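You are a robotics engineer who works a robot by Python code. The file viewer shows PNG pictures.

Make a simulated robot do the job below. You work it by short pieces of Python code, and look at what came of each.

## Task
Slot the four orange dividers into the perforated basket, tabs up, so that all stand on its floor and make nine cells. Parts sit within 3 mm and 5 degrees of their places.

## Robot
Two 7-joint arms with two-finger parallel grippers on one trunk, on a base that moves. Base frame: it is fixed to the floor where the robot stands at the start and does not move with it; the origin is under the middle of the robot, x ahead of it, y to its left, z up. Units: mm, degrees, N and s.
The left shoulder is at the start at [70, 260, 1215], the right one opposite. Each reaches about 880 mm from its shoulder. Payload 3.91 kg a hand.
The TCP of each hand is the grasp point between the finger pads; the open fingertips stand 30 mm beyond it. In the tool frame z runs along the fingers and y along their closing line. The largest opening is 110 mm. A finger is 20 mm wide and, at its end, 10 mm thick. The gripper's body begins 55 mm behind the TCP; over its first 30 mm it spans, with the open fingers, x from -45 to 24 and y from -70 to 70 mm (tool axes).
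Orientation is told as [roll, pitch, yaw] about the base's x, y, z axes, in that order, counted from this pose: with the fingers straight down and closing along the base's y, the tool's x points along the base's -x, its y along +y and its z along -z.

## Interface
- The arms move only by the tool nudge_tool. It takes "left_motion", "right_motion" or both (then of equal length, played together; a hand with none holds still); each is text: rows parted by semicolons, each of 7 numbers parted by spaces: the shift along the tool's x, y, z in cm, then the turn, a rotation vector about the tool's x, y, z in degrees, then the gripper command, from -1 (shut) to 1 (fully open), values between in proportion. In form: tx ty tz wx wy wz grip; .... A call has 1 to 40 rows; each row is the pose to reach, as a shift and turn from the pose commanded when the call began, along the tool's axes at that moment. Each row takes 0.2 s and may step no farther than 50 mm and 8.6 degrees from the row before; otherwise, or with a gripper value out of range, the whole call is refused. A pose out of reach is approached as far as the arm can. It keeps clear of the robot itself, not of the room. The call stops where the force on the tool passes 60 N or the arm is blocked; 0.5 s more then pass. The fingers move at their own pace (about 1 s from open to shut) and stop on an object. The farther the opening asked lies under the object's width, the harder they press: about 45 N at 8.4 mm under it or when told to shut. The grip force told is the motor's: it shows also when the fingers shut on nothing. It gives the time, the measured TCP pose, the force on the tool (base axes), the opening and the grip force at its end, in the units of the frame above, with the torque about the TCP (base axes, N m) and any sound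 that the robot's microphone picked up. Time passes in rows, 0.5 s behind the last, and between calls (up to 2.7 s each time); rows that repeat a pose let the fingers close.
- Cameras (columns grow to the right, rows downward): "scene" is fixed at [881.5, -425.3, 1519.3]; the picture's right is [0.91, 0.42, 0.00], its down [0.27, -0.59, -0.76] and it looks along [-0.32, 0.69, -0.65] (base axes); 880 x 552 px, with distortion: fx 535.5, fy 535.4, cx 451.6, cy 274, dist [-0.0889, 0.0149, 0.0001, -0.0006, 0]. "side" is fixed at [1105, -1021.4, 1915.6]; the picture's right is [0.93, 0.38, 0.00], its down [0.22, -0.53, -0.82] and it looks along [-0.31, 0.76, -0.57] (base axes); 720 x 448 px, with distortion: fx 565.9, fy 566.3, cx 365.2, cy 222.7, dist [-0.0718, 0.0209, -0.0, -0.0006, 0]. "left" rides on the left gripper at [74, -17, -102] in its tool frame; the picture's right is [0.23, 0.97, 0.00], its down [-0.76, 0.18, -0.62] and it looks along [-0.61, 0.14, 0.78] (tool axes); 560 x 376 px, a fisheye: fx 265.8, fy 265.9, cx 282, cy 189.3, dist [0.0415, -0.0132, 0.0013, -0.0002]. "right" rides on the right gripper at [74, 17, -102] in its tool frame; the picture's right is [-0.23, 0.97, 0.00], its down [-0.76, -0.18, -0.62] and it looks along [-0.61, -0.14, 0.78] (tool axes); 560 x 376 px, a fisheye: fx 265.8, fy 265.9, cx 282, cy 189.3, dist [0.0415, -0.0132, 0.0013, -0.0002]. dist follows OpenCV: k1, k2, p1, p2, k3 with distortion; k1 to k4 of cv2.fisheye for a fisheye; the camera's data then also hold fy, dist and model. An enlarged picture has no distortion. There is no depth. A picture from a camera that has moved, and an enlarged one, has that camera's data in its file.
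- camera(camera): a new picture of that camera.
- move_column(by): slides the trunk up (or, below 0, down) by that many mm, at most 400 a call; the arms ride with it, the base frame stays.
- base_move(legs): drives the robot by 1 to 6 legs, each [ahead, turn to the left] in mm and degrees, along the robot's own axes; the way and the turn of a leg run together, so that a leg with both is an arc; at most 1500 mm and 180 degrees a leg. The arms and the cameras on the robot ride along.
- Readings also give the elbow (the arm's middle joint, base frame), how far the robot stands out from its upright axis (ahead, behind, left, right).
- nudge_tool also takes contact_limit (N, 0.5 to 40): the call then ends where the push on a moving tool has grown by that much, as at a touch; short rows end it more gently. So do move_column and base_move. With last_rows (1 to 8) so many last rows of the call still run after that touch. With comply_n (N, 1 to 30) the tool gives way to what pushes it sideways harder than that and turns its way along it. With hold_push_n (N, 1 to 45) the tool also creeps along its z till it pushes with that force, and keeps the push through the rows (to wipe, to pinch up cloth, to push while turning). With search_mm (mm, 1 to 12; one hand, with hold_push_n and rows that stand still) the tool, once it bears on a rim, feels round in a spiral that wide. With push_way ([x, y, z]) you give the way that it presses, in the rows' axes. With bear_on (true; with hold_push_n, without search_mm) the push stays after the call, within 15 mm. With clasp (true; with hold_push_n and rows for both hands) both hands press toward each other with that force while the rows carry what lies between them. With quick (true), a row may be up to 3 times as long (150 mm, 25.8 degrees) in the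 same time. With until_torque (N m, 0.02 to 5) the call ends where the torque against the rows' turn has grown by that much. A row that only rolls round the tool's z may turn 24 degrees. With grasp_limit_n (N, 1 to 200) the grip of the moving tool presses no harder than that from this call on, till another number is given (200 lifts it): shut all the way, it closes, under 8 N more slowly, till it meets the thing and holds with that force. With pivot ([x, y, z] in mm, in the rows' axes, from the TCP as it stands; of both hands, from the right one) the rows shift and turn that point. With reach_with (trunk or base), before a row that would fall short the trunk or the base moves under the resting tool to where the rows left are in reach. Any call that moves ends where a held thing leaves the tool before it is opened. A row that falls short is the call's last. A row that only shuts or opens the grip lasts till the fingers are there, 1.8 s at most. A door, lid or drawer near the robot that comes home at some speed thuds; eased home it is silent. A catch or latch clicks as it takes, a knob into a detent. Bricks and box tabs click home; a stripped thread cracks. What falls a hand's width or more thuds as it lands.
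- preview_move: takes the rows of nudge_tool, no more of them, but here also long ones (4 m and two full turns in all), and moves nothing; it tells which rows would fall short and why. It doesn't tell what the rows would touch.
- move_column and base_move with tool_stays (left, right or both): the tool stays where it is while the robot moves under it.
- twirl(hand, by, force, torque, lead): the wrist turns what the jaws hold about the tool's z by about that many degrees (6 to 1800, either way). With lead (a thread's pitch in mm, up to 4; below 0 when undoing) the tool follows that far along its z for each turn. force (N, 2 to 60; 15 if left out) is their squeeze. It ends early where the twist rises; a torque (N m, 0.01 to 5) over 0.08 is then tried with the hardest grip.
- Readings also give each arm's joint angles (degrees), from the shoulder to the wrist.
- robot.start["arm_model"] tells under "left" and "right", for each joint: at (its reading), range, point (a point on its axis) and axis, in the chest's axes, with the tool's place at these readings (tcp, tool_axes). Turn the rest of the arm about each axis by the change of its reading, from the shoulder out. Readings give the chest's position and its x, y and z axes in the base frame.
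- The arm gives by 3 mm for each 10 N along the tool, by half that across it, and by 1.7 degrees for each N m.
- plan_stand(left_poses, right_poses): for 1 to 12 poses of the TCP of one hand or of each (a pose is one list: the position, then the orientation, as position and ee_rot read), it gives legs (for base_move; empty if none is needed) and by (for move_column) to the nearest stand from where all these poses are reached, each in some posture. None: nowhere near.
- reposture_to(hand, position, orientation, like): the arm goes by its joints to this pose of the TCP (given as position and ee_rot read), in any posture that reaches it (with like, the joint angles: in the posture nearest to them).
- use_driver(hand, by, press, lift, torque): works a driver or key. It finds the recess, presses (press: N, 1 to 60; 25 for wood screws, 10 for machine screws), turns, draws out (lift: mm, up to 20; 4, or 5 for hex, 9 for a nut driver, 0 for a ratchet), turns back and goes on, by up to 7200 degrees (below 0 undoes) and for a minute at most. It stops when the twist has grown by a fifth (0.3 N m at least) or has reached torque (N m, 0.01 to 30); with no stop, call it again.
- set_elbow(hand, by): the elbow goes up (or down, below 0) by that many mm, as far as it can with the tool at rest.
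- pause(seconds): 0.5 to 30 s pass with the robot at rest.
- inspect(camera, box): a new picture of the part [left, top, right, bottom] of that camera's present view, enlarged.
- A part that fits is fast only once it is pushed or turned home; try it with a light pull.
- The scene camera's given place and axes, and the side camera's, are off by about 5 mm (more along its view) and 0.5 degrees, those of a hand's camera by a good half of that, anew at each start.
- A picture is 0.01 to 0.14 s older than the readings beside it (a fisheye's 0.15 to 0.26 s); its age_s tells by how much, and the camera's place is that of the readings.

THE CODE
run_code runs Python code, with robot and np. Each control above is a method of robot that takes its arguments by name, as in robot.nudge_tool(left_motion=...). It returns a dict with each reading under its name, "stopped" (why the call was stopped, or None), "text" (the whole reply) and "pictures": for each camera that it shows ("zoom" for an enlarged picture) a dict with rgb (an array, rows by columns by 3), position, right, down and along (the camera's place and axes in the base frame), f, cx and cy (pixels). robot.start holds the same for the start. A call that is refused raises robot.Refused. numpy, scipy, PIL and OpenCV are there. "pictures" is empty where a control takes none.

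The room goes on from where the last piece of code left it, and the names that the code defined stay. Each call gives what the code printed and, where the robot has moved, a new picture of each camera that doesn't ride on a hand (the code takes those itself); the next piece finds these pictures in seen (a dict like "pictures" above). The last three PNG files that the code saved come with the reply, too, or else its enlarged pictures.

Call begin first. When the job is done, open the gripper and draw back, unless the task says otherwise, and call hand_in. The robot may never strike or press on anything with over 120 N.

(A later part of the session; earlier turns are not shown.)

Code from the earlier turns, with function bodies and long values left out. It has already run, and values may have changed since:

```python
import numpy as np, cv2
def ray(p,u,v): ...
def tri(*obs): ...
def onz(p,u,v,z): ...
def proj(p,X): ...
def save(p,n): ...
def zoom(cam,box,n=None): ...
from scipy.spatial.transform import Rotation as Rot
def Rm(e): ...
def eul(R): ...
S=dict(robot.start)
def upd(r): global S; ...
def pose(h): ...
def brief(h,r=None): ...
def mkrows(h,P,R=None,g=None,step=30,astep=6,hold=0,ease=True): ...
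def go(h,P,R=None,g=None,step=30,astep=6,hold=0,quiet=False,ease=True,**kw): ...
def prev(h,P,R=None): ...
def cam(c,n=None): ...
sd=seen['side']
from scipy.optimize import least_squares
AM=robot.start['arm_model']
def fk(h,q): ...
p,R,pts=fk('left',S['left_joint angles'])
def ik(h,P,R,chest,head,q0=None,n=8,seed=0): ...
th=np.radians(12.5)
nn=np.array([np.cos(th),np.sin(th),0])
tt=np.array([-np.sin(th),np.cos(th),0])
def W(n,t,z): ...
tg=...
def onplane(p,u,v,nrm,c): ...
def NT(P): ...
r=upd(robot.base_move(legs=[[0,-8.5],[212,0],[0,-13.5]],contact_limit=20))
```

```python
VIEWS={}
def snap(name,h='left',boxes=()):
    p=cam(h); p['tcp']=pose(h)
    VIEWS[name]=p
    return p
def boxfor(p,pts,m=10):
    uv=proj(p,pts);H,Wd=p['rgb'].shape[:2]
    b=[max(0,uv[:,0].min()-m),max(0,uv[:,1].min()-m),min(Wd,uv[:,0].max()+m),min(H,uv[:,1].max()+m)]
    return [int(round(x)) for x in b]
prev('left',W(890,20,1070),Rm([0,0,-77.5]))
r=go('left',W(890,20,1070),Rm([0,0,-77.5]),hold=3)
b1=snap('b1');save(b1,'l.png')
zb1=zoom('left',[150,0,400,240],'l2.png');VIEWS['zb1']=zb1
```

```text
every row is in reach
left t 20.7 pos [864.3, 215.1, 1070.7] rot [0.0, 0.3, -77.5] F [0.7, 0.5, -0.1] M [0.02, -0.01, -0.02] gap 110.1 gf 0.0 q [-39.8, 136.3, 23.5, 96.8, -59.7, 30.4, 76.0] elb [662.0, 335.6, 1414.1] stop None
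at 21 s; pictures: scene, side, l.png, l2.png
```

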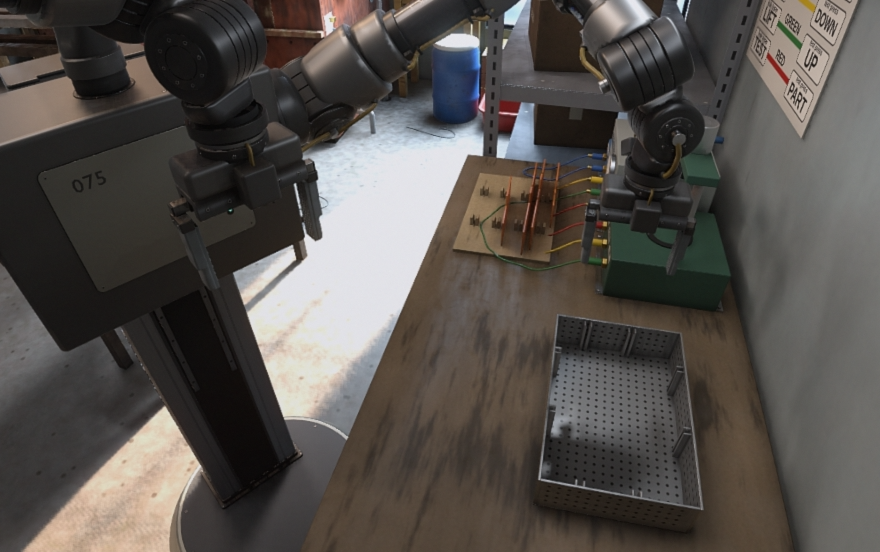

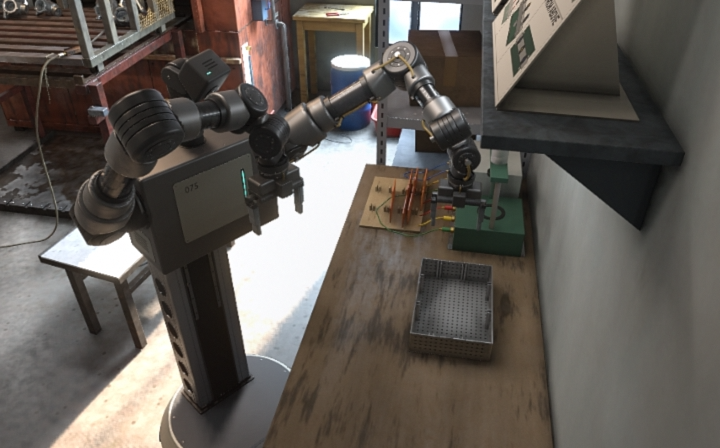

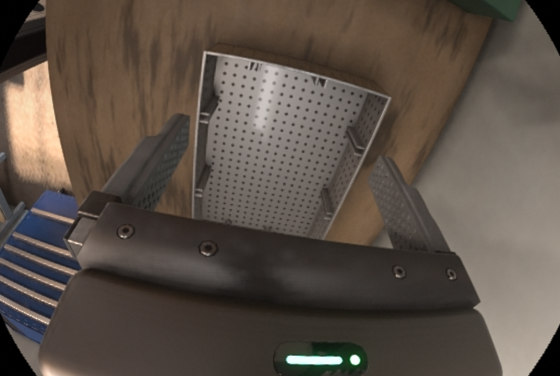

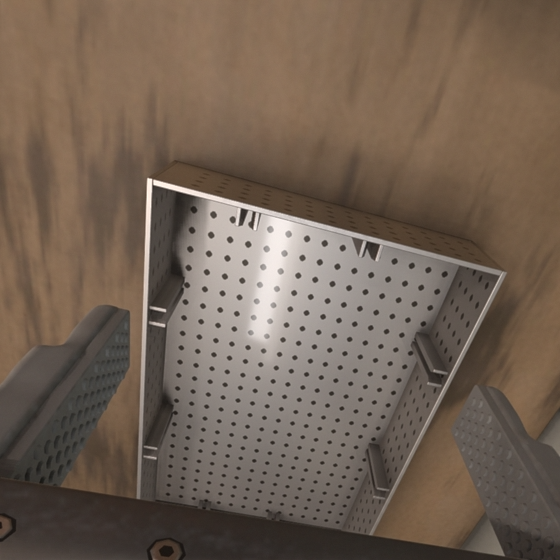

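```python
for P,y in [(W(940,-100,935),-77.5),(W(905,-150,935),12.5),(W(905,-150,935),-167.5),(W(905,-50,935),12.5),(W(770,450,1000),-77.5)]:
    p0,Rc=pose('left');d=Rc.T@(P-p0);w=Rot.from_matrix(Rc.T@Rm([0,0,y])).as_rotvec(degrees=True)
    print(robot.preview_move(left_motion=' '.join('%.2f'%x for x in [*d/10,*w,1]))['text'])
zb1b=zoom('left',[190,40,400,235]);VIEWS['zb1b']=zb1b
r=go('left',W(900,-110,1030),Rm([0,0,-77.5]),hold=3)
b2=snap('b2');save(b2,'l.png')
zb2=zoom('left',[160,0,420,240],'l2.png');VIEWS['zb2']=zb2
```

```text
left hand would fall short: row 1 (row 1: joint 1, 2 at its end (1 is at the shoulder); short by 25.0 mm and 0.0 degrees; another posture of the arm reaches the last pose; with reach_with the robot looks for a place from which the rows are in reach)
left hand would fall short: row 1 (row 1: joint 1, 2 at its end (1 is at the shoulder); short by 48.0 mm and 19.0 degrees; another posture of the arm reaches the last pose; with reach_with the robot looks for a place from which the rows are in reach)
left hand would fall short: row 1 (row 1: joint 1, 2 at its end (1 is at the shoulder); short by 48.0 mm and 19.0 degrees; another posture of the arm reaches the last pose; with reach_with the robot looks for a place from which the rows are in reach)
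every row is in reach
every row is in reach
left t 23.1 pos [902.6, 86.7, 1028.9] rot [0.0, -0.3, -77.6] F [0.6, 1.3, -0.1] M [-0.01, -0.03, 0.01] gap 110.1 gf 0.0 q [-59.7, 146.6, 43.9, 83.7, -64.3, 27.7, 81.6] elb [724.4, 245.1, 1364.2] stop None
at 23 s; pictures: scene, side, l.png, l2.png
```

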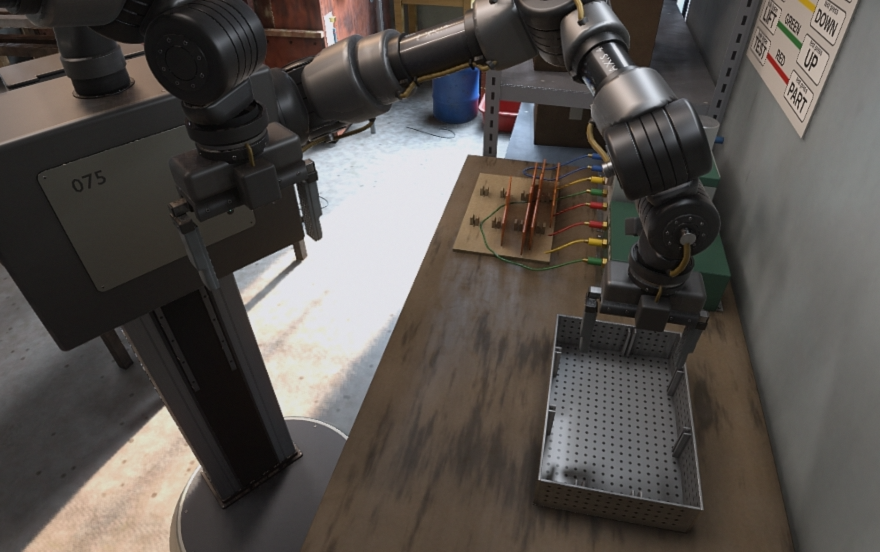

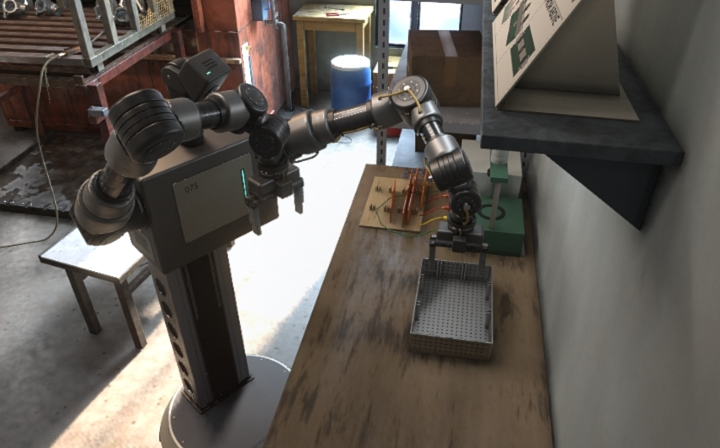

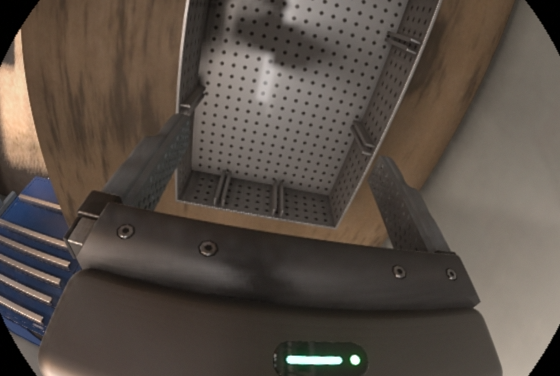

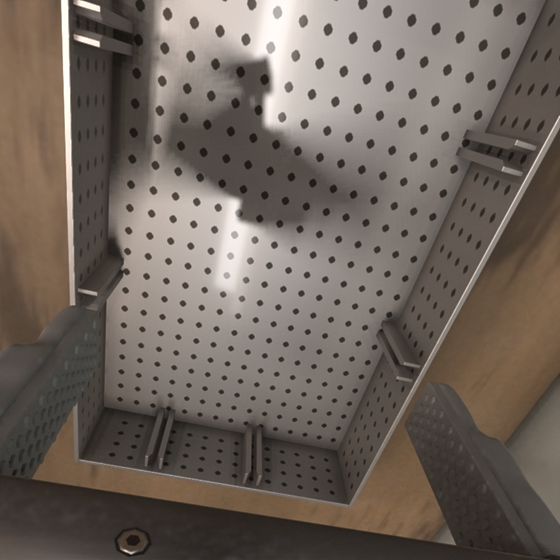

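```python
zb2b=zoom('left',[165,130,350,235]);VIEWS['zb2b']=zb2b
r=go('left',W(740,30,1120),Rm([0,0,-77.5]),hold=1)
chest=np.array(S['chest position']);head=np.degrees(np.arctan2(-S['chest axes'][0][1],S['chest axes'][0][0]));print(chest,head,S['chest axes'],S['robot x, y, heading'])
head=-22.7
for q0 in ([90,60,-110,100,-60,20,60],[132,28,103,91,53,36,75]):
    q=np.array(q0,float)
    for nme,P,y in [('free',W(740,30,1120),-77.5),('mid',W(740,250,1060),-77.5)]+tg[:2]+[('mid',W(740,250,1060),-77.5),('free',W(740,30,1120),-77.5)]+tg[2:]+[('short2',W(905,-150,935),-167.5)]:
        o=ik('left',P,Rm([0,0,y]),chest,head,q0=q,n=1)[0];q=o[2]
        print(nme,o)
```

```text
left t 25.7 pos [714.1, 186.8, 1120.6] rot [-0.1, 0.0, -77.3] F [0.6, 0.7, 0.9] M [-0.01, 0.0, 0.03] gap 110.1 gf 0.1 q [-22.7, 128.2, 34.1, 130.1, -69.8, 29.6, 99.5] elb [600.7, 401.1, 1436.3] stop None
[ 214.3  -32.1 1215.5] 22.644105841632594 [[0.9229, -0.385, -0.0002], [0.385, 0.9229, -0.0001], [0.0002, 0.0, 1.0]] [212.4, -35.2, -22.2]
free (np.float64(0.0), 4, array([ 150.,   57., -133.,  130.,  -80.,   29.,   99.]), array([ 618.,  412., 1399.]))
mid (np.float64(133.9), 0, array([ 146.,   75., -147.,  124.,  -84.,   11.,   78.]), array([ 597.,  481., 1296.]))
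d1 (np.float64(0.0), 22, array([ 32., 125., -78., 121., -42.,   7.,  38.]), array([ 418.,  521., 1380.]))
d4 (np.float64(0.0), 21, array([ 19., 126., -63.,  93., -49.,  32.,  25.]), array([ 453.,  498., 1411.]))
mid (np.float64(0.0), 18, array([ 17., 127., -35., 126., -57.,  20.,  61.]), array([ 464.,  483., 1429.]))
free (np.float64(0.0), 14, array([-19., 132.,  25., 130., -62.,  29.,  99.]), array([ 586.,  387., 1458.]))
long far (np.float64(19.2), 0, array([-66., 147.,  32.,  80., -46.,  26.,  83.]), array([ 738.,  239., 1324.]))
long far hi (np.float64(0.1), 0, array([-65., 147.,  48.,  70., -71.,  29.,  69.]), array([ 734.,  234., 1338.]))
short (np.float64(43.7), 0, array([-66., 147.,  40.,  84., -52.,  24., 172.]), array([ 738.,  236., 1327.]))
short hi (np.float64(12.6), 0, array([-66., 147.,  57.,  78., -73.,  23., 168.]), array([ 736.,  231., 1335.]))
short2 (np.float64(35.3), 0, array([-66., 147.,  39.,  87., -49.,  20.,  -1.]), array([ 738.,  236., 1327.]))
free (np.float64(0.0), 7, array([140., -16., 118., 130.,  50.,  30., 102.]), array([ 577.,   12., 1492.]))
mid (np.float64(0.0), 17, array([130.,  15.,  96., 127.,  53.,  21.,  69.]), array([ 683.,  192., 1442.]))
d1 (np.float64(0.0), 23, array([124.,  42.,  99., 121.,  50.,   6.,  52.]), array([ 686.,  354., 1358.]))
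d4 (np.float64(0.0), 30, array([137.,  44.,  89.,  93.,  54.,  30.,  68.]), array([ 647.,  376., 1400.]))
mid (np.float64(0.0), 17, array([130.,  15.,  96., 127.,  53.,  21.,  69.]), array([ 683.,  192., 1442.]))
free (np.float64(0.0), 7, array([140., -16., 118., 130.,  50.,  30., 102.]), array([ 577.,   12., 1492.]))
long far (np.float64(0.0), 16, array([106.,  -3., 131.,  72.,  55.,  27., 143.]), array([ 722.,   42., 1299.]))
long far hi (np.float64(0.0), 14, array([117.,  -2., 133.,  74.,  56.,  37., 142.]), array([ 702.,   53., 1368.]))
short (np.float64(200.6), 0, array([123.,   9., 147., 112.,  36.,   1., 172.]), array([ 708.,  125., 1397.]))
short hi (np.float64(200.7), 0, array([135.,   7., 147., 111.,  29.,  15., 172.]), array([ 664.,  133., 1462.]))
short2 (np.float64(0.0), 12, array([105., -11., 128.,  75.,  59.,  23.,  60.]), array([ 699.,   -9., 1294.]))
at 26 s; pictures: scene, side, 045_zoom.png
```

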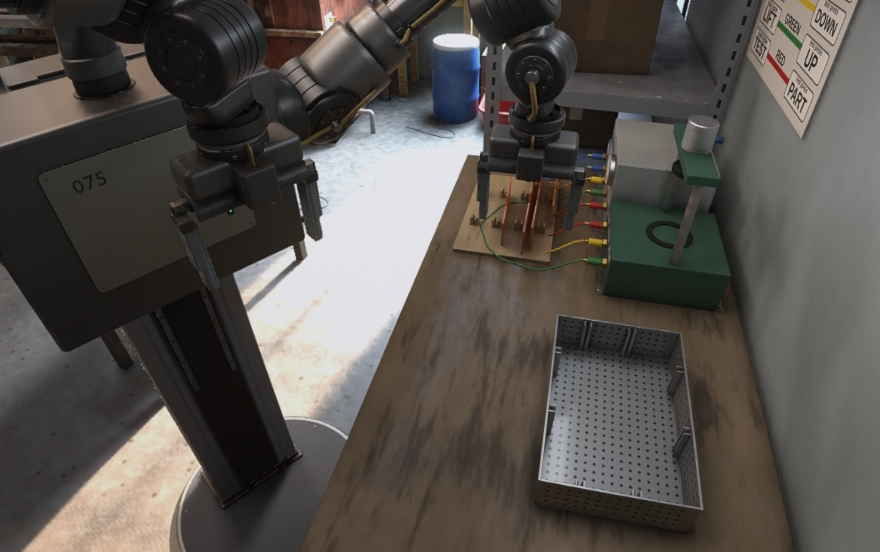

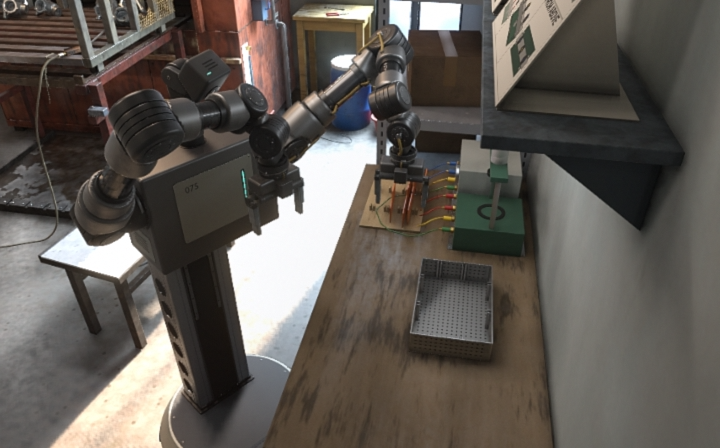

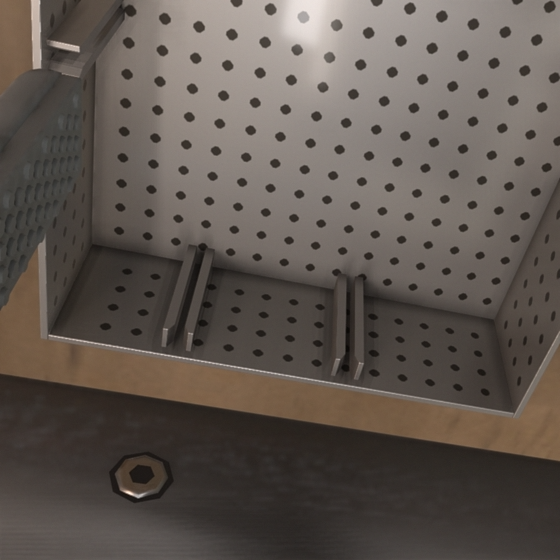

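```python
prev('right',[540,-380,1150],Rm([0,0,-22]))
r=go('right',[540,-380,1150],Rm([0,0,-22]),hold=1)
Pf=W(720,200,1150)
r=go('left',Pf,Rm([0,0,-77.5]),hold=1)
o=ik('left',Pf,Rm([0,0,-77.5]),chest,head,q0=np.array([130,15,96,127,53,21,69.]),n=1)[0];print(o)
qa=np.array(S['left_joint angles']);Rc=Rot.from_euler('z',head,degrees=True).as_matrix()
for s in np.linspace(0,1,7):
    p,R,pts=fk('left',qa+(o[2]-qa)*s);print(NT(Rc@p+chest),NT(Rc@pts[3]+chest),NT(Rc@pts[5]+chest))
```

```text
right hand would fall short: row 12 (row 12: joint 3, 7 at its end (1 is at the shoulder); short by 10.0 mm and 0.0 degrees; the last pose is in reach with the trunk moved by -100.0 mm; with reach_with the robot looks for a place from which the rows are in reach)
right t 28.7 pos [537.6, -370.2, 1150.1] rot [0.2, -0.3, -22.3] F [0.4, -0.5, -0.1] M [0.01, -0.01, -0.03] gap 109.9 gf 0.0 q [155.1, 13.2, -146.5, 123.1, -30.6, 37.2, -172.7] elb [318.6, -433.8, 1541.0] stop None
left t 31.3 pos [658.9, 353.0, 1148.9] rot [-0.1, 0.1, -77.3] F [-1.0, 0.2, 0.0] M [-0.02, 0.01, -0.01] gap 110.1 gf 0.1 q [19.6, 130.5, -14.9, 129.9, -70.1, 34.1, 68.7] elb [443.0, 472.5, 1454.7] stop None
(np.float64(0.0), 14, array([137.,   0.,  88., 130.,  56.,  35.,  73.]), array([ 629.,  113., 1493.]))
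[ 719.5  202.4 1148.5] [ 535.2  363.7 1451.6] [ 719.9  202.  1338.5]
[ 729.1   18.2 1291.8] [ 571.6  417.7 1330.6] [ 696.2  166.4 1406. ]
[ 574.1   24.8 1503.7] [ 646.2  390.3 1235.8] [ 615.4  208.4 1477.8]
[ 388.7  223.8 1529. ] [ 729.1  298.8 1211.4] [ 543.7  309.8 1460.5]
[ 374.2  407.7 1339.9] [ 775.9  176.8 1269.1] [ 559.6  375.5 1366.2]
[ 549.4  394.9 1155.6] [ 748.9   59.8 1381.6] [ 652.7  333.3 1302.7]
[ 719.9  199.7 1152.7] [ 637.3  -28.5 1493.1] [ 719.7  198.5 1342.7]
at 31 s; pictures: scene, side
```

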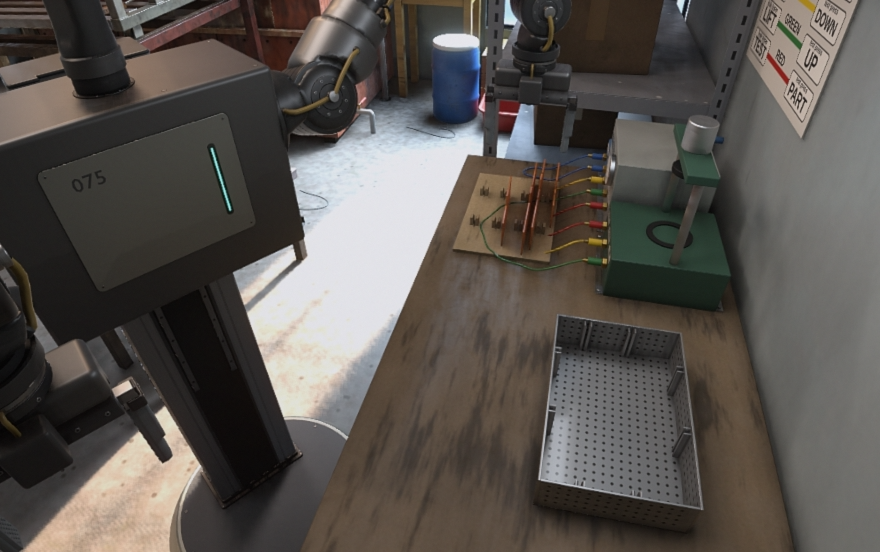

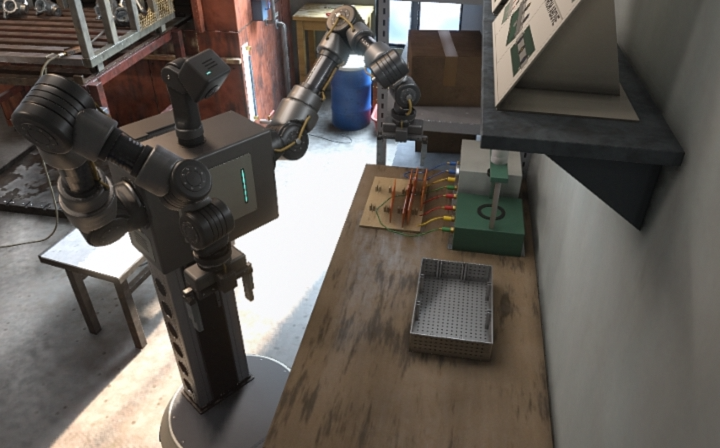

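```python
try:
    r=upd(robot.reposture_to(hand='left',position=[float(x) for x in W(720,200,1120)],orientation=[0,0,-77.5],like=[135,5,90,130,55,31,72]))
    print(r['text'])
except robot.Refused as e: print('refused',e)
```

```text
refused it found no way there; nothing moved
at 31 s; pictures: scene, side
```

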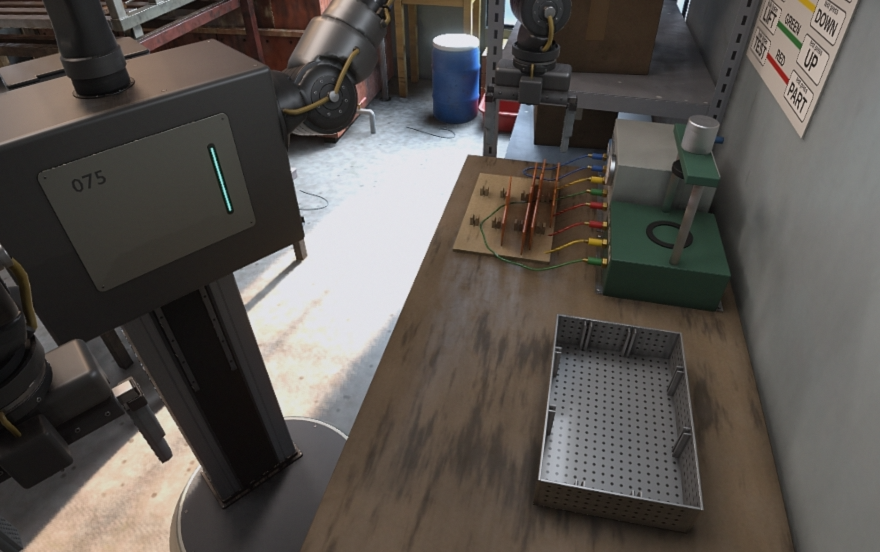

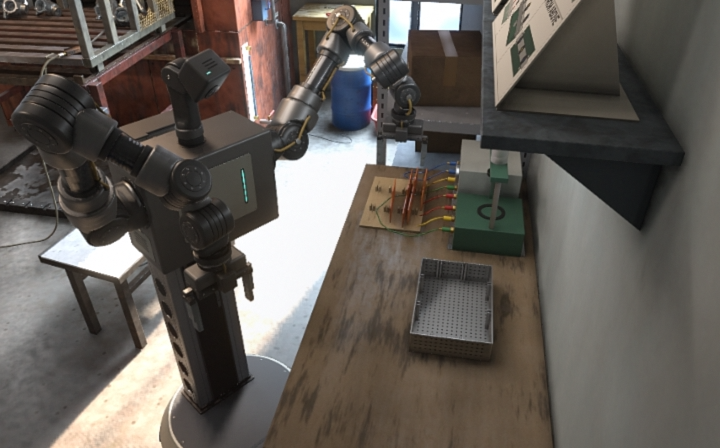

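```python
qb=np.array([135,5,90,130,55,31,72.])
qa=np.array(S['left_joint angles'])
for s in (0.25,0.5,0.75,1):
    q=qa+(qb-qa)*s
    p,R,pts=fk('left',q);P=Rc@p+chest;e=eul(Rc@R)
    try:
        r=upd(robot.reposture_to(hand='left',position=[float(x) for x in P],orientation=[float(x) for x in e],like=[float(x) for x in q]));brief('left');print(q)
        if r['stopped']: break
    except robot.Refused as ex: print('refused',s,ex);break
print(S['chest position'])
```

```text
left t 33.7 pos [656.3, 135.8, 1409.5] rot [75.1, -29.7, -155.4] F [-1.2, 0.1, -0.2] M [0.03, 0.02, -0.01] gap 110.1 gf 0.0 q [41.0, 133.7, -22.1, 130.0, 14.9, 33.4, 71.7] elb [356.6, 494.2, 1426.4] stop None
[ 48.45   99.125  11.325 129.925 -38.825  33.325  69.525]
refused 0.5 it found no way there; nothing moved
[214.2, -32.7, 1216.4]
at 34 s; pictures: scene, side
```

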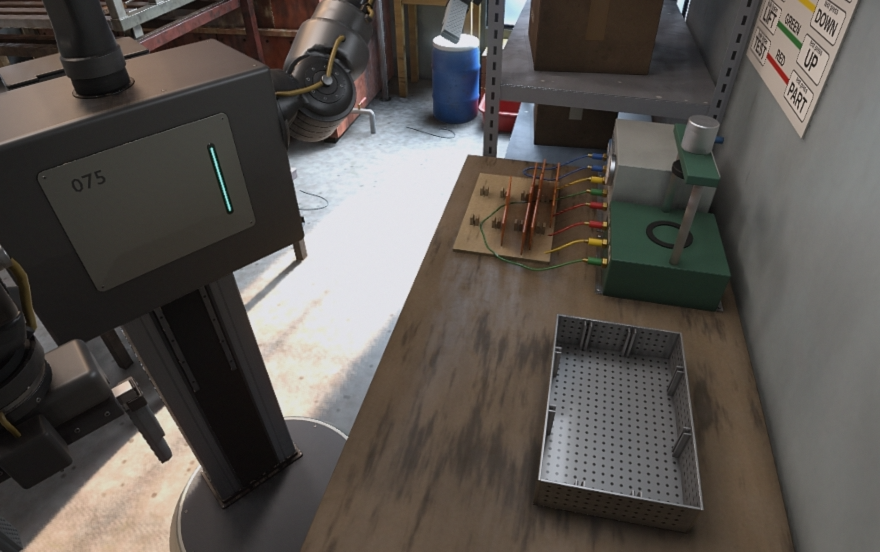

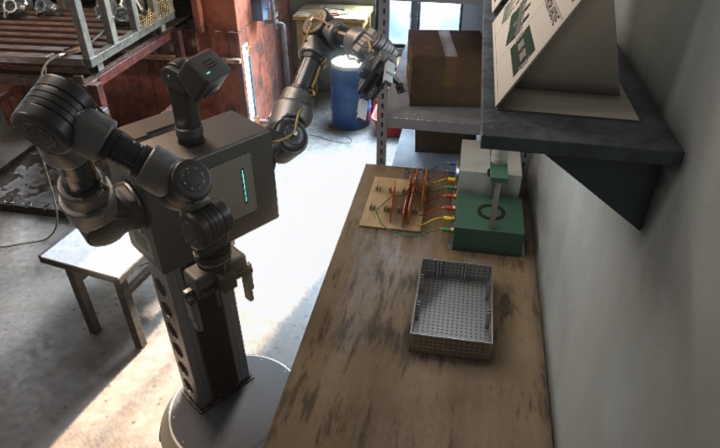

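```python
def pathinfo(qa,qb,N=9):
    Ps=[];Es=[]
    for s in np.linspace(0,1,N):
        p,R,pts=fk('left',qa+(qb-qa)*s);Ps.append(Rc@p+chest);Es.append([Rc@pts[3]+chest,Rc@pts[5]+chest])
    Ps=np.array(Ps);a,b=Ps[0],Ps[-1];u=b-a
    s=np.clip((Ps-a)@u/(u@u),0,1);dev=np.linalg.norm(Ps-a-s[:,None]*u,axis=1).max()
    sink=min(a[2],b[2])-Ps[:,2].min()
    allp=NT(np.vstack([Ps,np.array(Es).reshape(-1,3)]))
    return dev,sink,allp.min(0),allp.max(0),Ps
qa=np.array(S['left_joint angles'])
rs=np.random.RandomState(1);C=[]
for k in range(1500):
    qb=np.array([rs.uniform(110,150),rs.uniform(15,55),rs.uniform(60,115),rs.uniform(70,125),rs.uniform(-20,65),rs.uniform(0,60),70])
    dev,sink,lo,hi,Ps=pathinfo(qa,qb,7)
    if lo[2]>1100 and hi[0]<830 and hi[1]<520 and sink<30: C.append((dev,qb,lo,hi,NT(Ps[-1])))
C.sort(key=lambda c:c[0])
for c in C[:8]: print(round(c[0]),c[1].round(),c[2],c[3],c[4])
```

```text
249 [122.  21.  66. 118. -20.  31.  70.] [ 370.7   -8.4 1233.4] [ 768.   465.8 1587.2] [ 493.7  465.8 1407.2]
255 [122.  23.  65. 118. -13.  41.  70.] [ 358.3   -8.4 1234.4] [ 766.7  453.2 1570.2] [ 480.6  453.2 1366.3]
257 [120.  19.  63.  89. -17.  35.  70.] [ 453.4   -8.4 1231.9] [ 781.2  499.6 1646.6] [ 680.   493.6 1536. ]
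257 [121.  18.  66. 109. -18.  32.  70.] [ 404.9   -8.4 1231.4] [ 770.5  478.5 1605.5] [ 564.3  478.5 1445.6]
258 [114.  25.  65. 111.  -6.  53.  70.] [ 387.6   -8.4 1231.1] [ 772.9  446.2 1572.3] [ 524.   446.2 1368.1]
269 [144.  22.  62. 117.  -6.  57.  70.] [ 312.7   -8.4 1247.8] [ 733.   443.1 1560.1] [ 447.2  435.7 1295.3]
280 [142.  16.  64.  92.  -4.  57.  70.] [ 390.7   -8.4 1246.7] [ 743.2  516.7 1606.1] [ 593.3  505.6 1434.3]
280 [133.  22.  63. 100.  -7.  46.  70.] [ 374.7   -8.4 1241.4] [ 749.7  519.  1601. ] [ 552.8  519.  1407.5]
at 34 s; pictures: none, as the robot has not moved
```

```python
r=upd(robot.set_elbow(hand='left',by=-170));brief('left')
def hop(q):
    q=np.array(q,float);p,R,pts=fk('left',q);P=Rc@p+chest;e=eul(Rc@R)
    print('plan',[np.round(x) for x in pathinfo(np.array(S['left_joint angles']),q)[:4]],NT(P))
    try:
        r=upd(robot.reposture_to(hand='left',position=[float(x) for x in P],orientation=[float(x) for x in e],like=[float(x) for x in q]));brief('left');return True
    except robot.Refused as ex: print('refused',ex);return False
qa=np.array(S['left_joint angles']);qb=np.array([135,5,90,120,55,31,72.])
for s in (.3,.4,.5,.6,.7,.8,1): 
    q=qa+(qb-qa)*s;print(s,q.round(),[np.round(x) for x in pathinfo(qa,q)[:4]])
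```

```text
left t 35.5 pos [657.4, 137.8, 1408.8] rot [75.3, -29.9, -155.5] F [-0.1, 0.3, -0.3] M [-0.03, 0.01, 0.03] gap 110.1 gf 0.0 q [36.8, 95.1, 27.5, 130.0, -45.2, 32.9, 69.5] elb [517.6, 532.2, 1270.0] stop None
0.3 [ 66.  68.  46. 127. -15.  32.  70.] [np.float64(65.0), np.float64(0.0), array([ 438.,   -8., 1187.]), array([ 713.,  405., 1563.])]
0.4 [ 76.  59.  52. 126.  -5.  32.  70.] [np.float64(112.0), np.float64(0.0), array([ 390.,   -8., 1187.]), array([ 745.,  405., 1564.])]
0.5 [ 86.  50.  59. 125.   5.  32.  71.] [np.float64(169.0), np.float64(0.0), array([ 383.,   -8., 1186.]), array([ 768.,  421., 1564.])]
0.6 [ 96.  41.  65. 124.  15.  32.  71.] [np.float64(231.0), np.float64(0.0), array([ 382.,   -8., 1187.]), array([ 780.,  471., 1562.])]
0.7 [106.  32.  71. 123.  25.  32.  71.] [np.float64(296.0), np.float64(0.0), array([ 383.,   -8., 1187.]), array([ 781.,  474., 1563.])]
0.8 [115.  23.  78. 122.  35.  31.  72.] [np.float64(359.0), np.float64(0.0), array([ 385.,   -8., 1138.]), array([ 780.,  474., 1557.])]
1 [135.   5.  90. 120.  55.  31.  72.] [np.float64(473.0), np.float64(31.0), array([ 385.,   -8., 1121.]), array([ 781.,  477., 1564.])]
at 35 s; pictures: scene, side
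```

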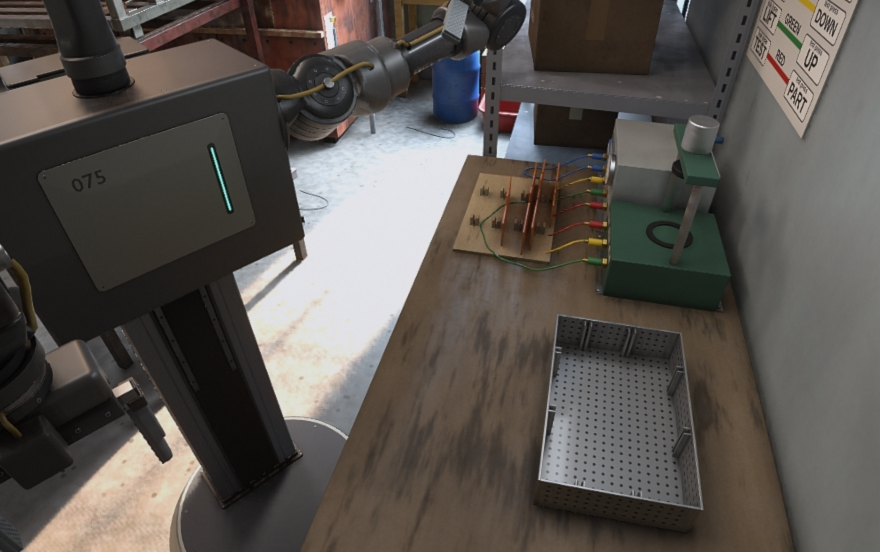

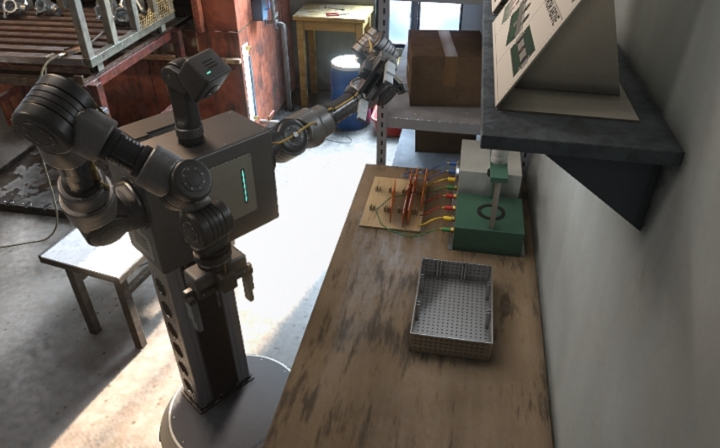

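```python
ok=hop([88,48,60,118,5,36,71])
if ok:
    qa=np.array(S['left_joint angles'])
    for s in (.5,.75,1): 
        q=qa+(qb-qa)*s;print(s,q.round(),[np.round(x) for x in pathinfo(qa,q)[:4]])
```

```text
plan [np.float64(182.0), np.float64(0.0), array([ 410.,   -8., 1186.]), array([ 772.,  460., 1573.])] [ 422.9  459.6 1405.9]
refused it found no way there; nothing moved
at 35 s; pictures: scene, side
```

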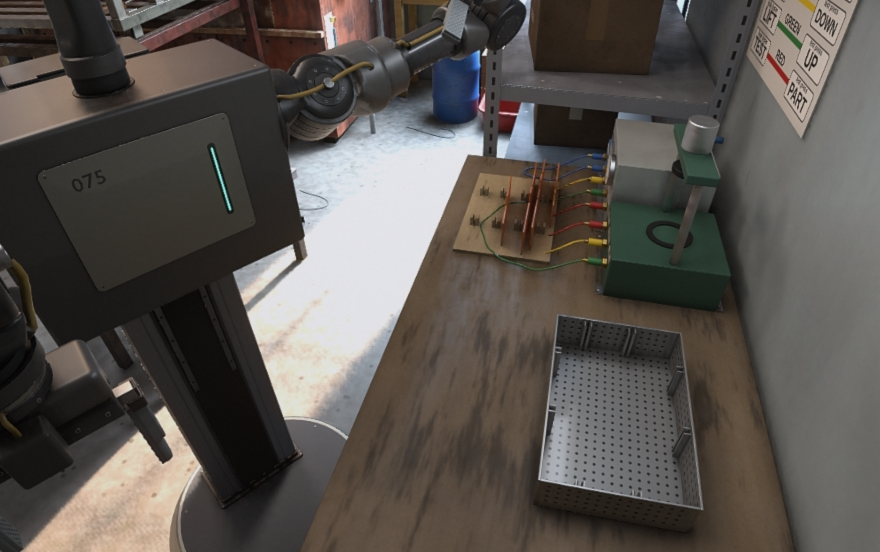

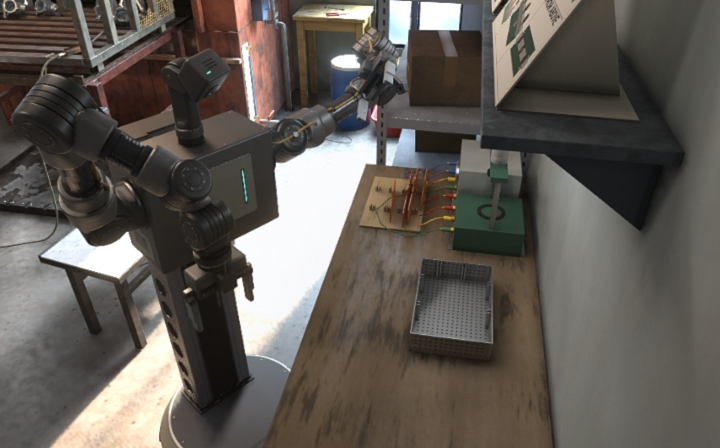

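```python
def follow(qb,frac,N=12):
    qa=np.array(S['left_joint angles']);p0,Rc0=pose('left')
    pa,Ra,_=fk('left',qa);rows=[]
    for s in np.linspace(0,frac,N+1)[1:]:
        p,R,_=fk('left',qa+(qb-qa)*s)
        d=Ra.T@(p-pa);w=Rot.from_matrix(Ra.T@R).as_rotvec(degrees=True)
        rows.append(' '.join('%.3f'%x for x in [*d/10,*w,1]))
    txt=';'.join(rows)
    print(robot.preview_move(left_motion=txt)['text'])
    r=upd(robot.nudge_tool(left_motion=txt));brief('left');print('wanted',(qa+(qb-qa)*frac).round(),NT(S['left_position']))
follow(qb,0.25,14)
```

```text
every row is in reach
left t 38.8 pos [424.7, 267.6, 1562.7] rot [120.9, 15.1, 163.7] F [-0.1, 0.5, 0.4] M [-0.03, 0.01, 0.02] gap 110.1 gf 0.0 q [52.7, 75.7, 46.9, 126.9, -13.6, 32.7, 70.5] elb [584.5, 498.2, 1183.2] stop None
wanted [ 61.  73.  43. 128. -20.  32.  70.] [ 472.6  169.3 1562.7]
at 39 s; pictures: scene, side
```

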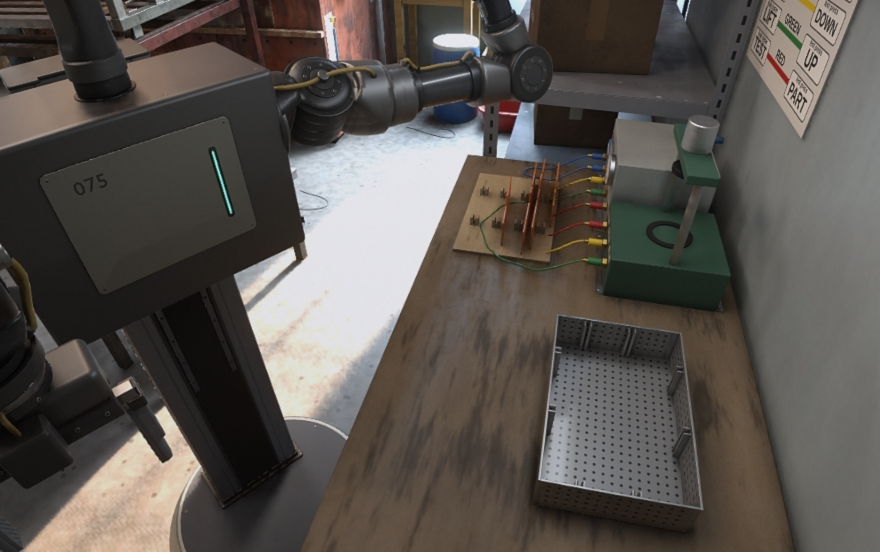

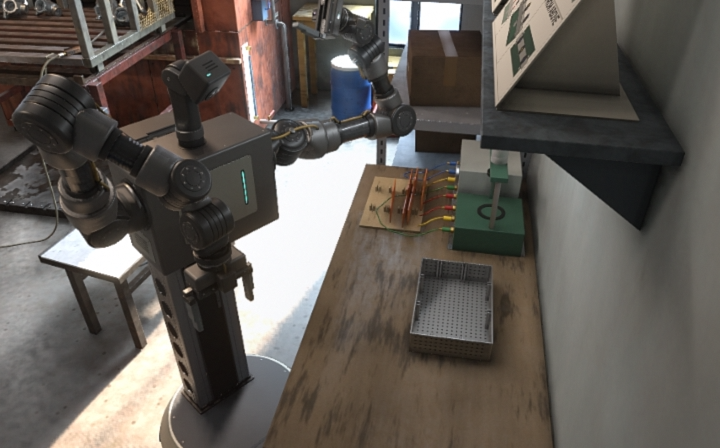

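```python
qb=np.array([135,12,90,122,55,36,72.])
print([np.round(x) for x in pathinfo(np.array(S['left_joint angles']),qb)[:4]])
follow(qb,0.33,14)
print([np.round(x) for x in pathinfo(np.array(S['left_joint angles']),qb)[:4]])
```

```text
[np.float64(330.0), np.float64(27.0), array([ 370.,   35., 1092.]), array([ 778.,  467., 1567.])]
every row is in reach
left t 42.1 pos [267.4, 483.4, 1398.7] rot [144.2, 75.2, 154.6] F [0.8, -0.2, -0.4] M [0.0, 0.02, -0.01] gap 110.1 gf 0.0 q [73.0, 56.5, 62.4, 125.3, 15.2, 33.8, 72.1] elb [674.9, 414.5, 1175.2] stop None
wanted [ 80.  55.  61. 125.   9.  34.  71.] [ 365.7  414.1 1398.7]
[np.float64(173.0), np.float64(33.0), array([ 367.,   35., 1086.]), array([ 782.,  466., 1473.])]
at 42 s; pictures: scene, side
```

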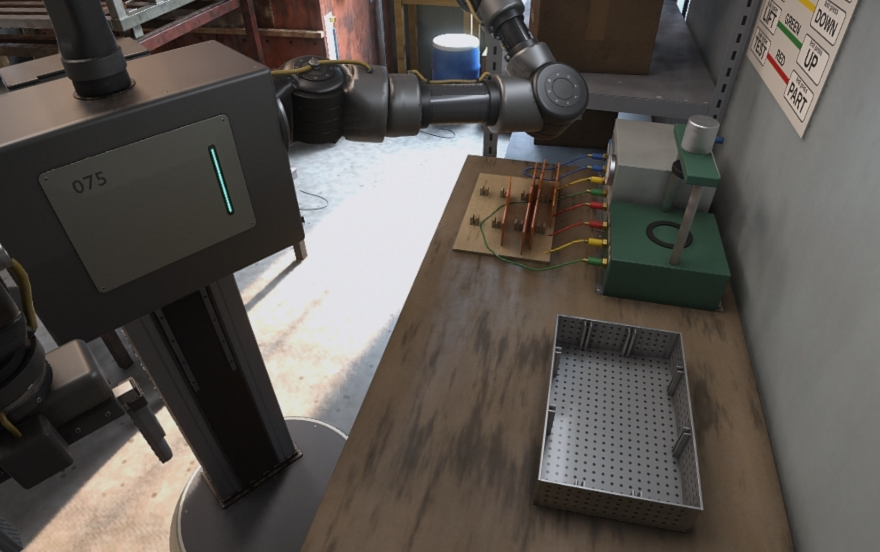

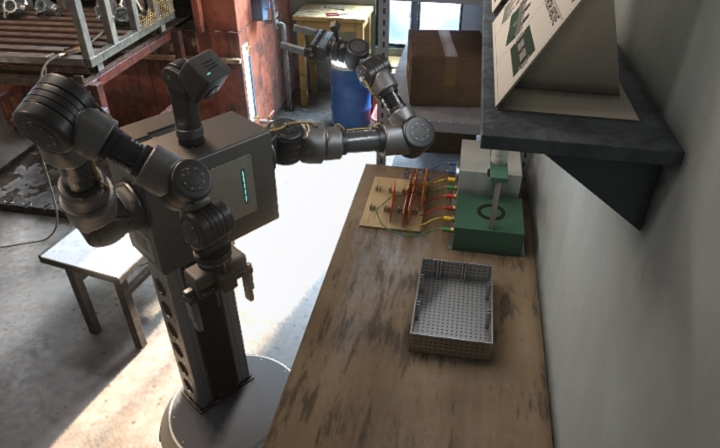

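```python
qb=np.array([138,12,88,122,55,38,72.])
follow(qb,0.5,14)
print([np.round(x) for x in pathinfo(np.array(S['left_joint angles']),qb)[:4]])
follow(qb,1,14)
```

```text
every row is in reach
left t 45.4 pos [400.0, 540.6, 1138.2] rot [-31.6, 43.3, -50.0] F [0.5, 0.3, -0.1] M [0.02, 0.01, -0.01] gap 110.1 gf 0.0 q [99.6, 35.2, 72.4, 123.7, 43.6, 35.6, 72.9] elb [739.1, 291.7, 1271.9] stop None
wanted [106.  34.  75. 124.  35.  36.  72.] [ 507.5  441.2 1138.2]
[np.float64(48.0), np.float64(42.0), array([ 508.,   44., 1092.]), array([ 783.,  441., 1487.])]
every row is in reach
left t 48.8 pos [649.4, 409.9, 1131.7] rot [-4.4, -2.7, -75.2] F [0.7, 0.5, 0.0] M [0.02, -0.06, 0.04] gap 110.1 gf 0.0 q [128.9, 13.5, 79.5, 121.6, 69.5, 36.2, 73.4] elb [679.5, 182.2, 1449.1] stop None
wanted [138.  12.  88. 122.  55.  38.  72.] [ 722.7  259.6 1131.7]
at 49 s; pictures: scene, side
```

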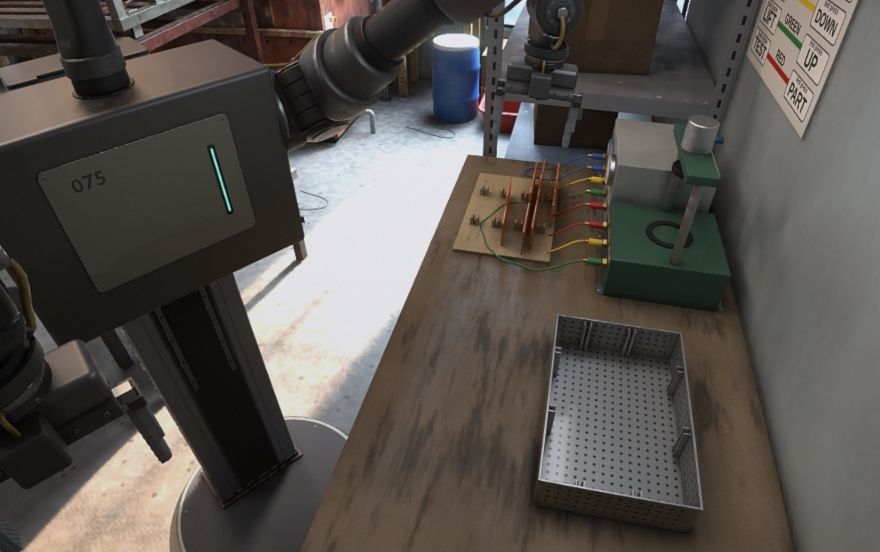

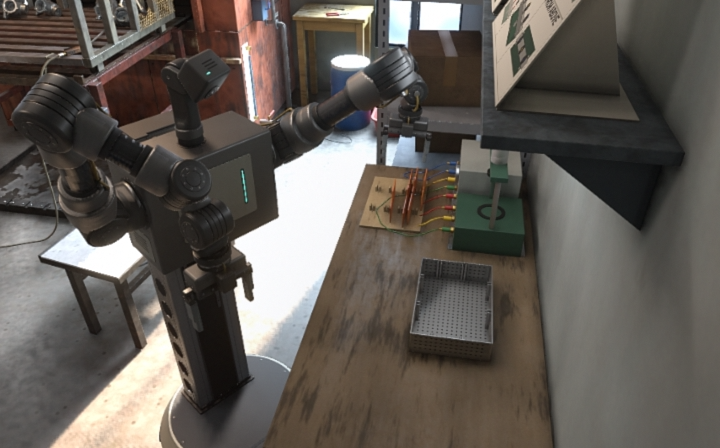

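```python
def bview(name,P,yaw,box=[150,0,410,240]):
    r=go('left',P,Rm([0,0,yaw]),hold=4)
    z=zoom('left',box,name+'.png');z['tcp']=pose('left');VIEWS[name]=z
    return z
r=go('left',W(790,60,1090),Rm([0,0,-77.5]))
bview('c1',W(890,-10,1050),-77.5)
bview('c2',W(900,-110,1010),-77.5)
bview('c3',W(930,-100,1040),-167.5,[120,0,440,240])
```

```text
left t 51.1 pos [759.3, 232.6, 1090.7] rot [0.0, -0.1, -77.5] F [1.1, 0.3, 0.4] M [-0.02, 0.02, -0.02] gap 110.1 gf 0.1 q [122.1, -11.1, 100.5, 120.8, 69.8, 24.8, 103.9] elb [659.8, 14.2, 1412.0] stop None
left t 53.4 pos [872.5, 181.3, 1051.5] rot [0.2, 0.2, -77.4] F [-1.0, -0.1, -0.4] M [0.02, 0.0, -0.03] gap 110.1 gf 0.1 q [115.8, -7.7, 111.6, 94.0, 70.0, 24.2, 129.4] elb [688.4, 27.2, 1370.6] stop None
left t 55.5 pos [900.0, 87.6, 1008.5] rot [0.2, 0.2, -77.4] F [-0.5, -0.6, 0.7] M [0.03, 0.0, 0.01] gap 110.1 gf 0.0 q [111.6, -12.4, 119.9, 83.3, 67.1, 23.7, 145.0] elb [682.3, -7.4, 1338.0] stop None
left t 60.0 pos [931.4, 103.6, 1041.3] rot [0.3, -0.2, -167.7] F [0.4, -0.9, -0.2] M [-0.01, 0.0, -0.04] gap 110.1 gf 0.0 q [113.3, -6.0, 120.4, 72.9, 70.5, 30.1, 59.2] elb [701.2, 29.7, 1348.9] stop None
at 60 s; pictures: scene, side, c1.png, c2.png, c3.png
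```

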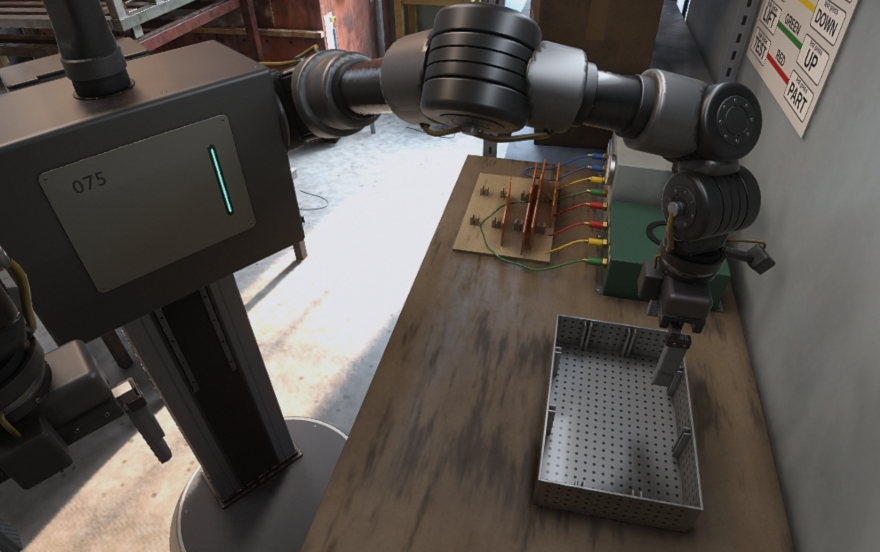

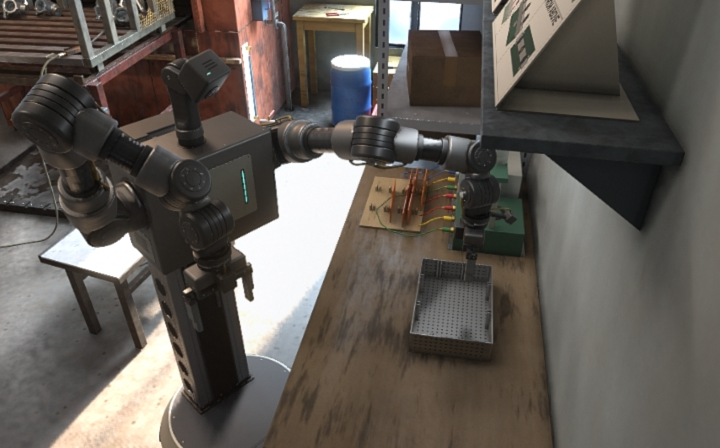

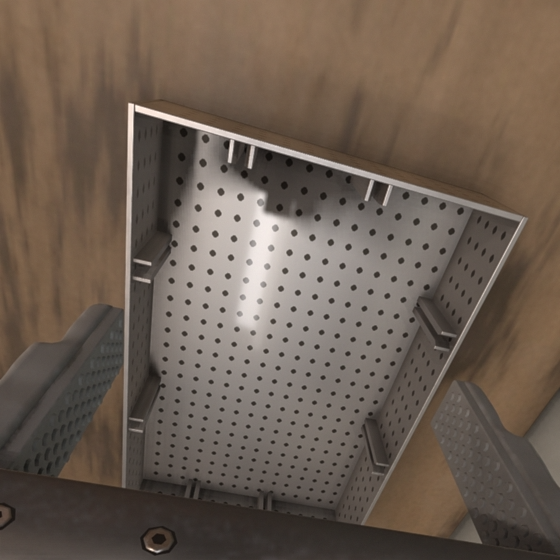

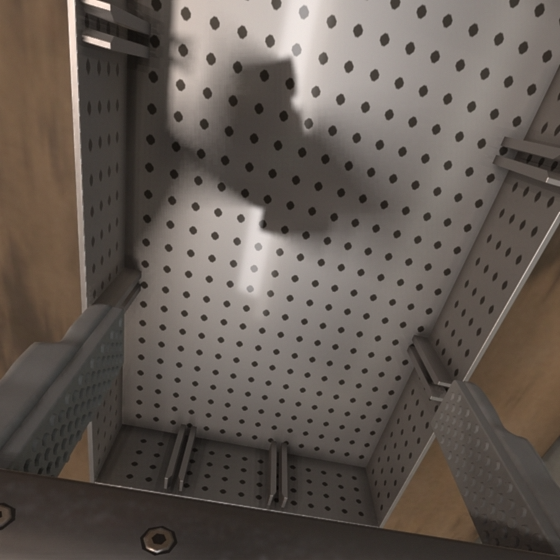

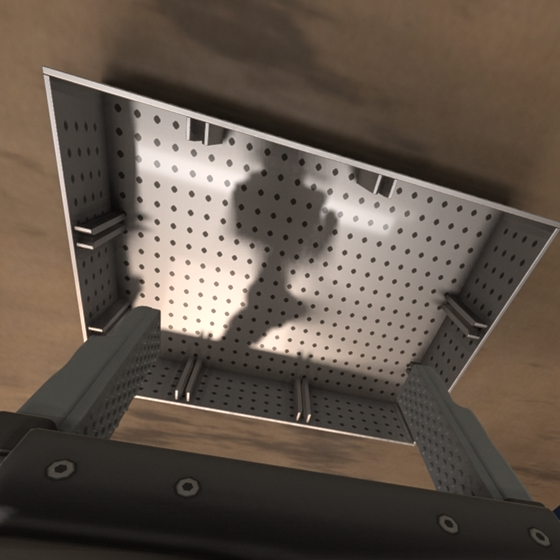

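```python
bview('c4',W(905,-170,1040),-257.5)
bview('c5',W(905,-90,1010),-257.5)
bview('c6',W(870,-100,1040),-347.5,[120,0,440,240])
```

```text
left t 64.3 pos [920.2, 30.3, 1039.3] rot [-0.2, -0.4, 102.5] F [-0.8, -0.1, 0.2] M [-0.03, 0.01, -0.02] gap 110.1 gf 0.1 q [112.1, -13.2, 121.2, 70.7, 72.4, 29.0, -20.9] elb [679.9, -11.2, 1341.7] stop None
left t 66.2 pos [901.9, 108.6, 1008.9] rot [0.1, 0.4, 102.6] F [0.8, 0.4, 0.5] M [-0.03, 0.04, -0.04] gap 110.1 gf 0.1 q [111.7, -10.2, 119.0, 83.9, 67.7, 23.7, -37.7] elb [691.1, 6.6, 1338.7] stop None
left t 70.7 pos [872.1, 89.7, 1040.3] rot [0.0, 0.0, 12.4] F [-0.3, 0.8, 0.5] M [-0.02, -0.02, -0.02] gap 110.1 gf 0.1 q [115.7, -16.0, 117.5, 91.7, 69.3, 24.2, -129.1] elb [663.9, -21.9, 1365.1] stop None
at 71 s; pictures: scene, side, c4.png, c5.png, c6.png
```

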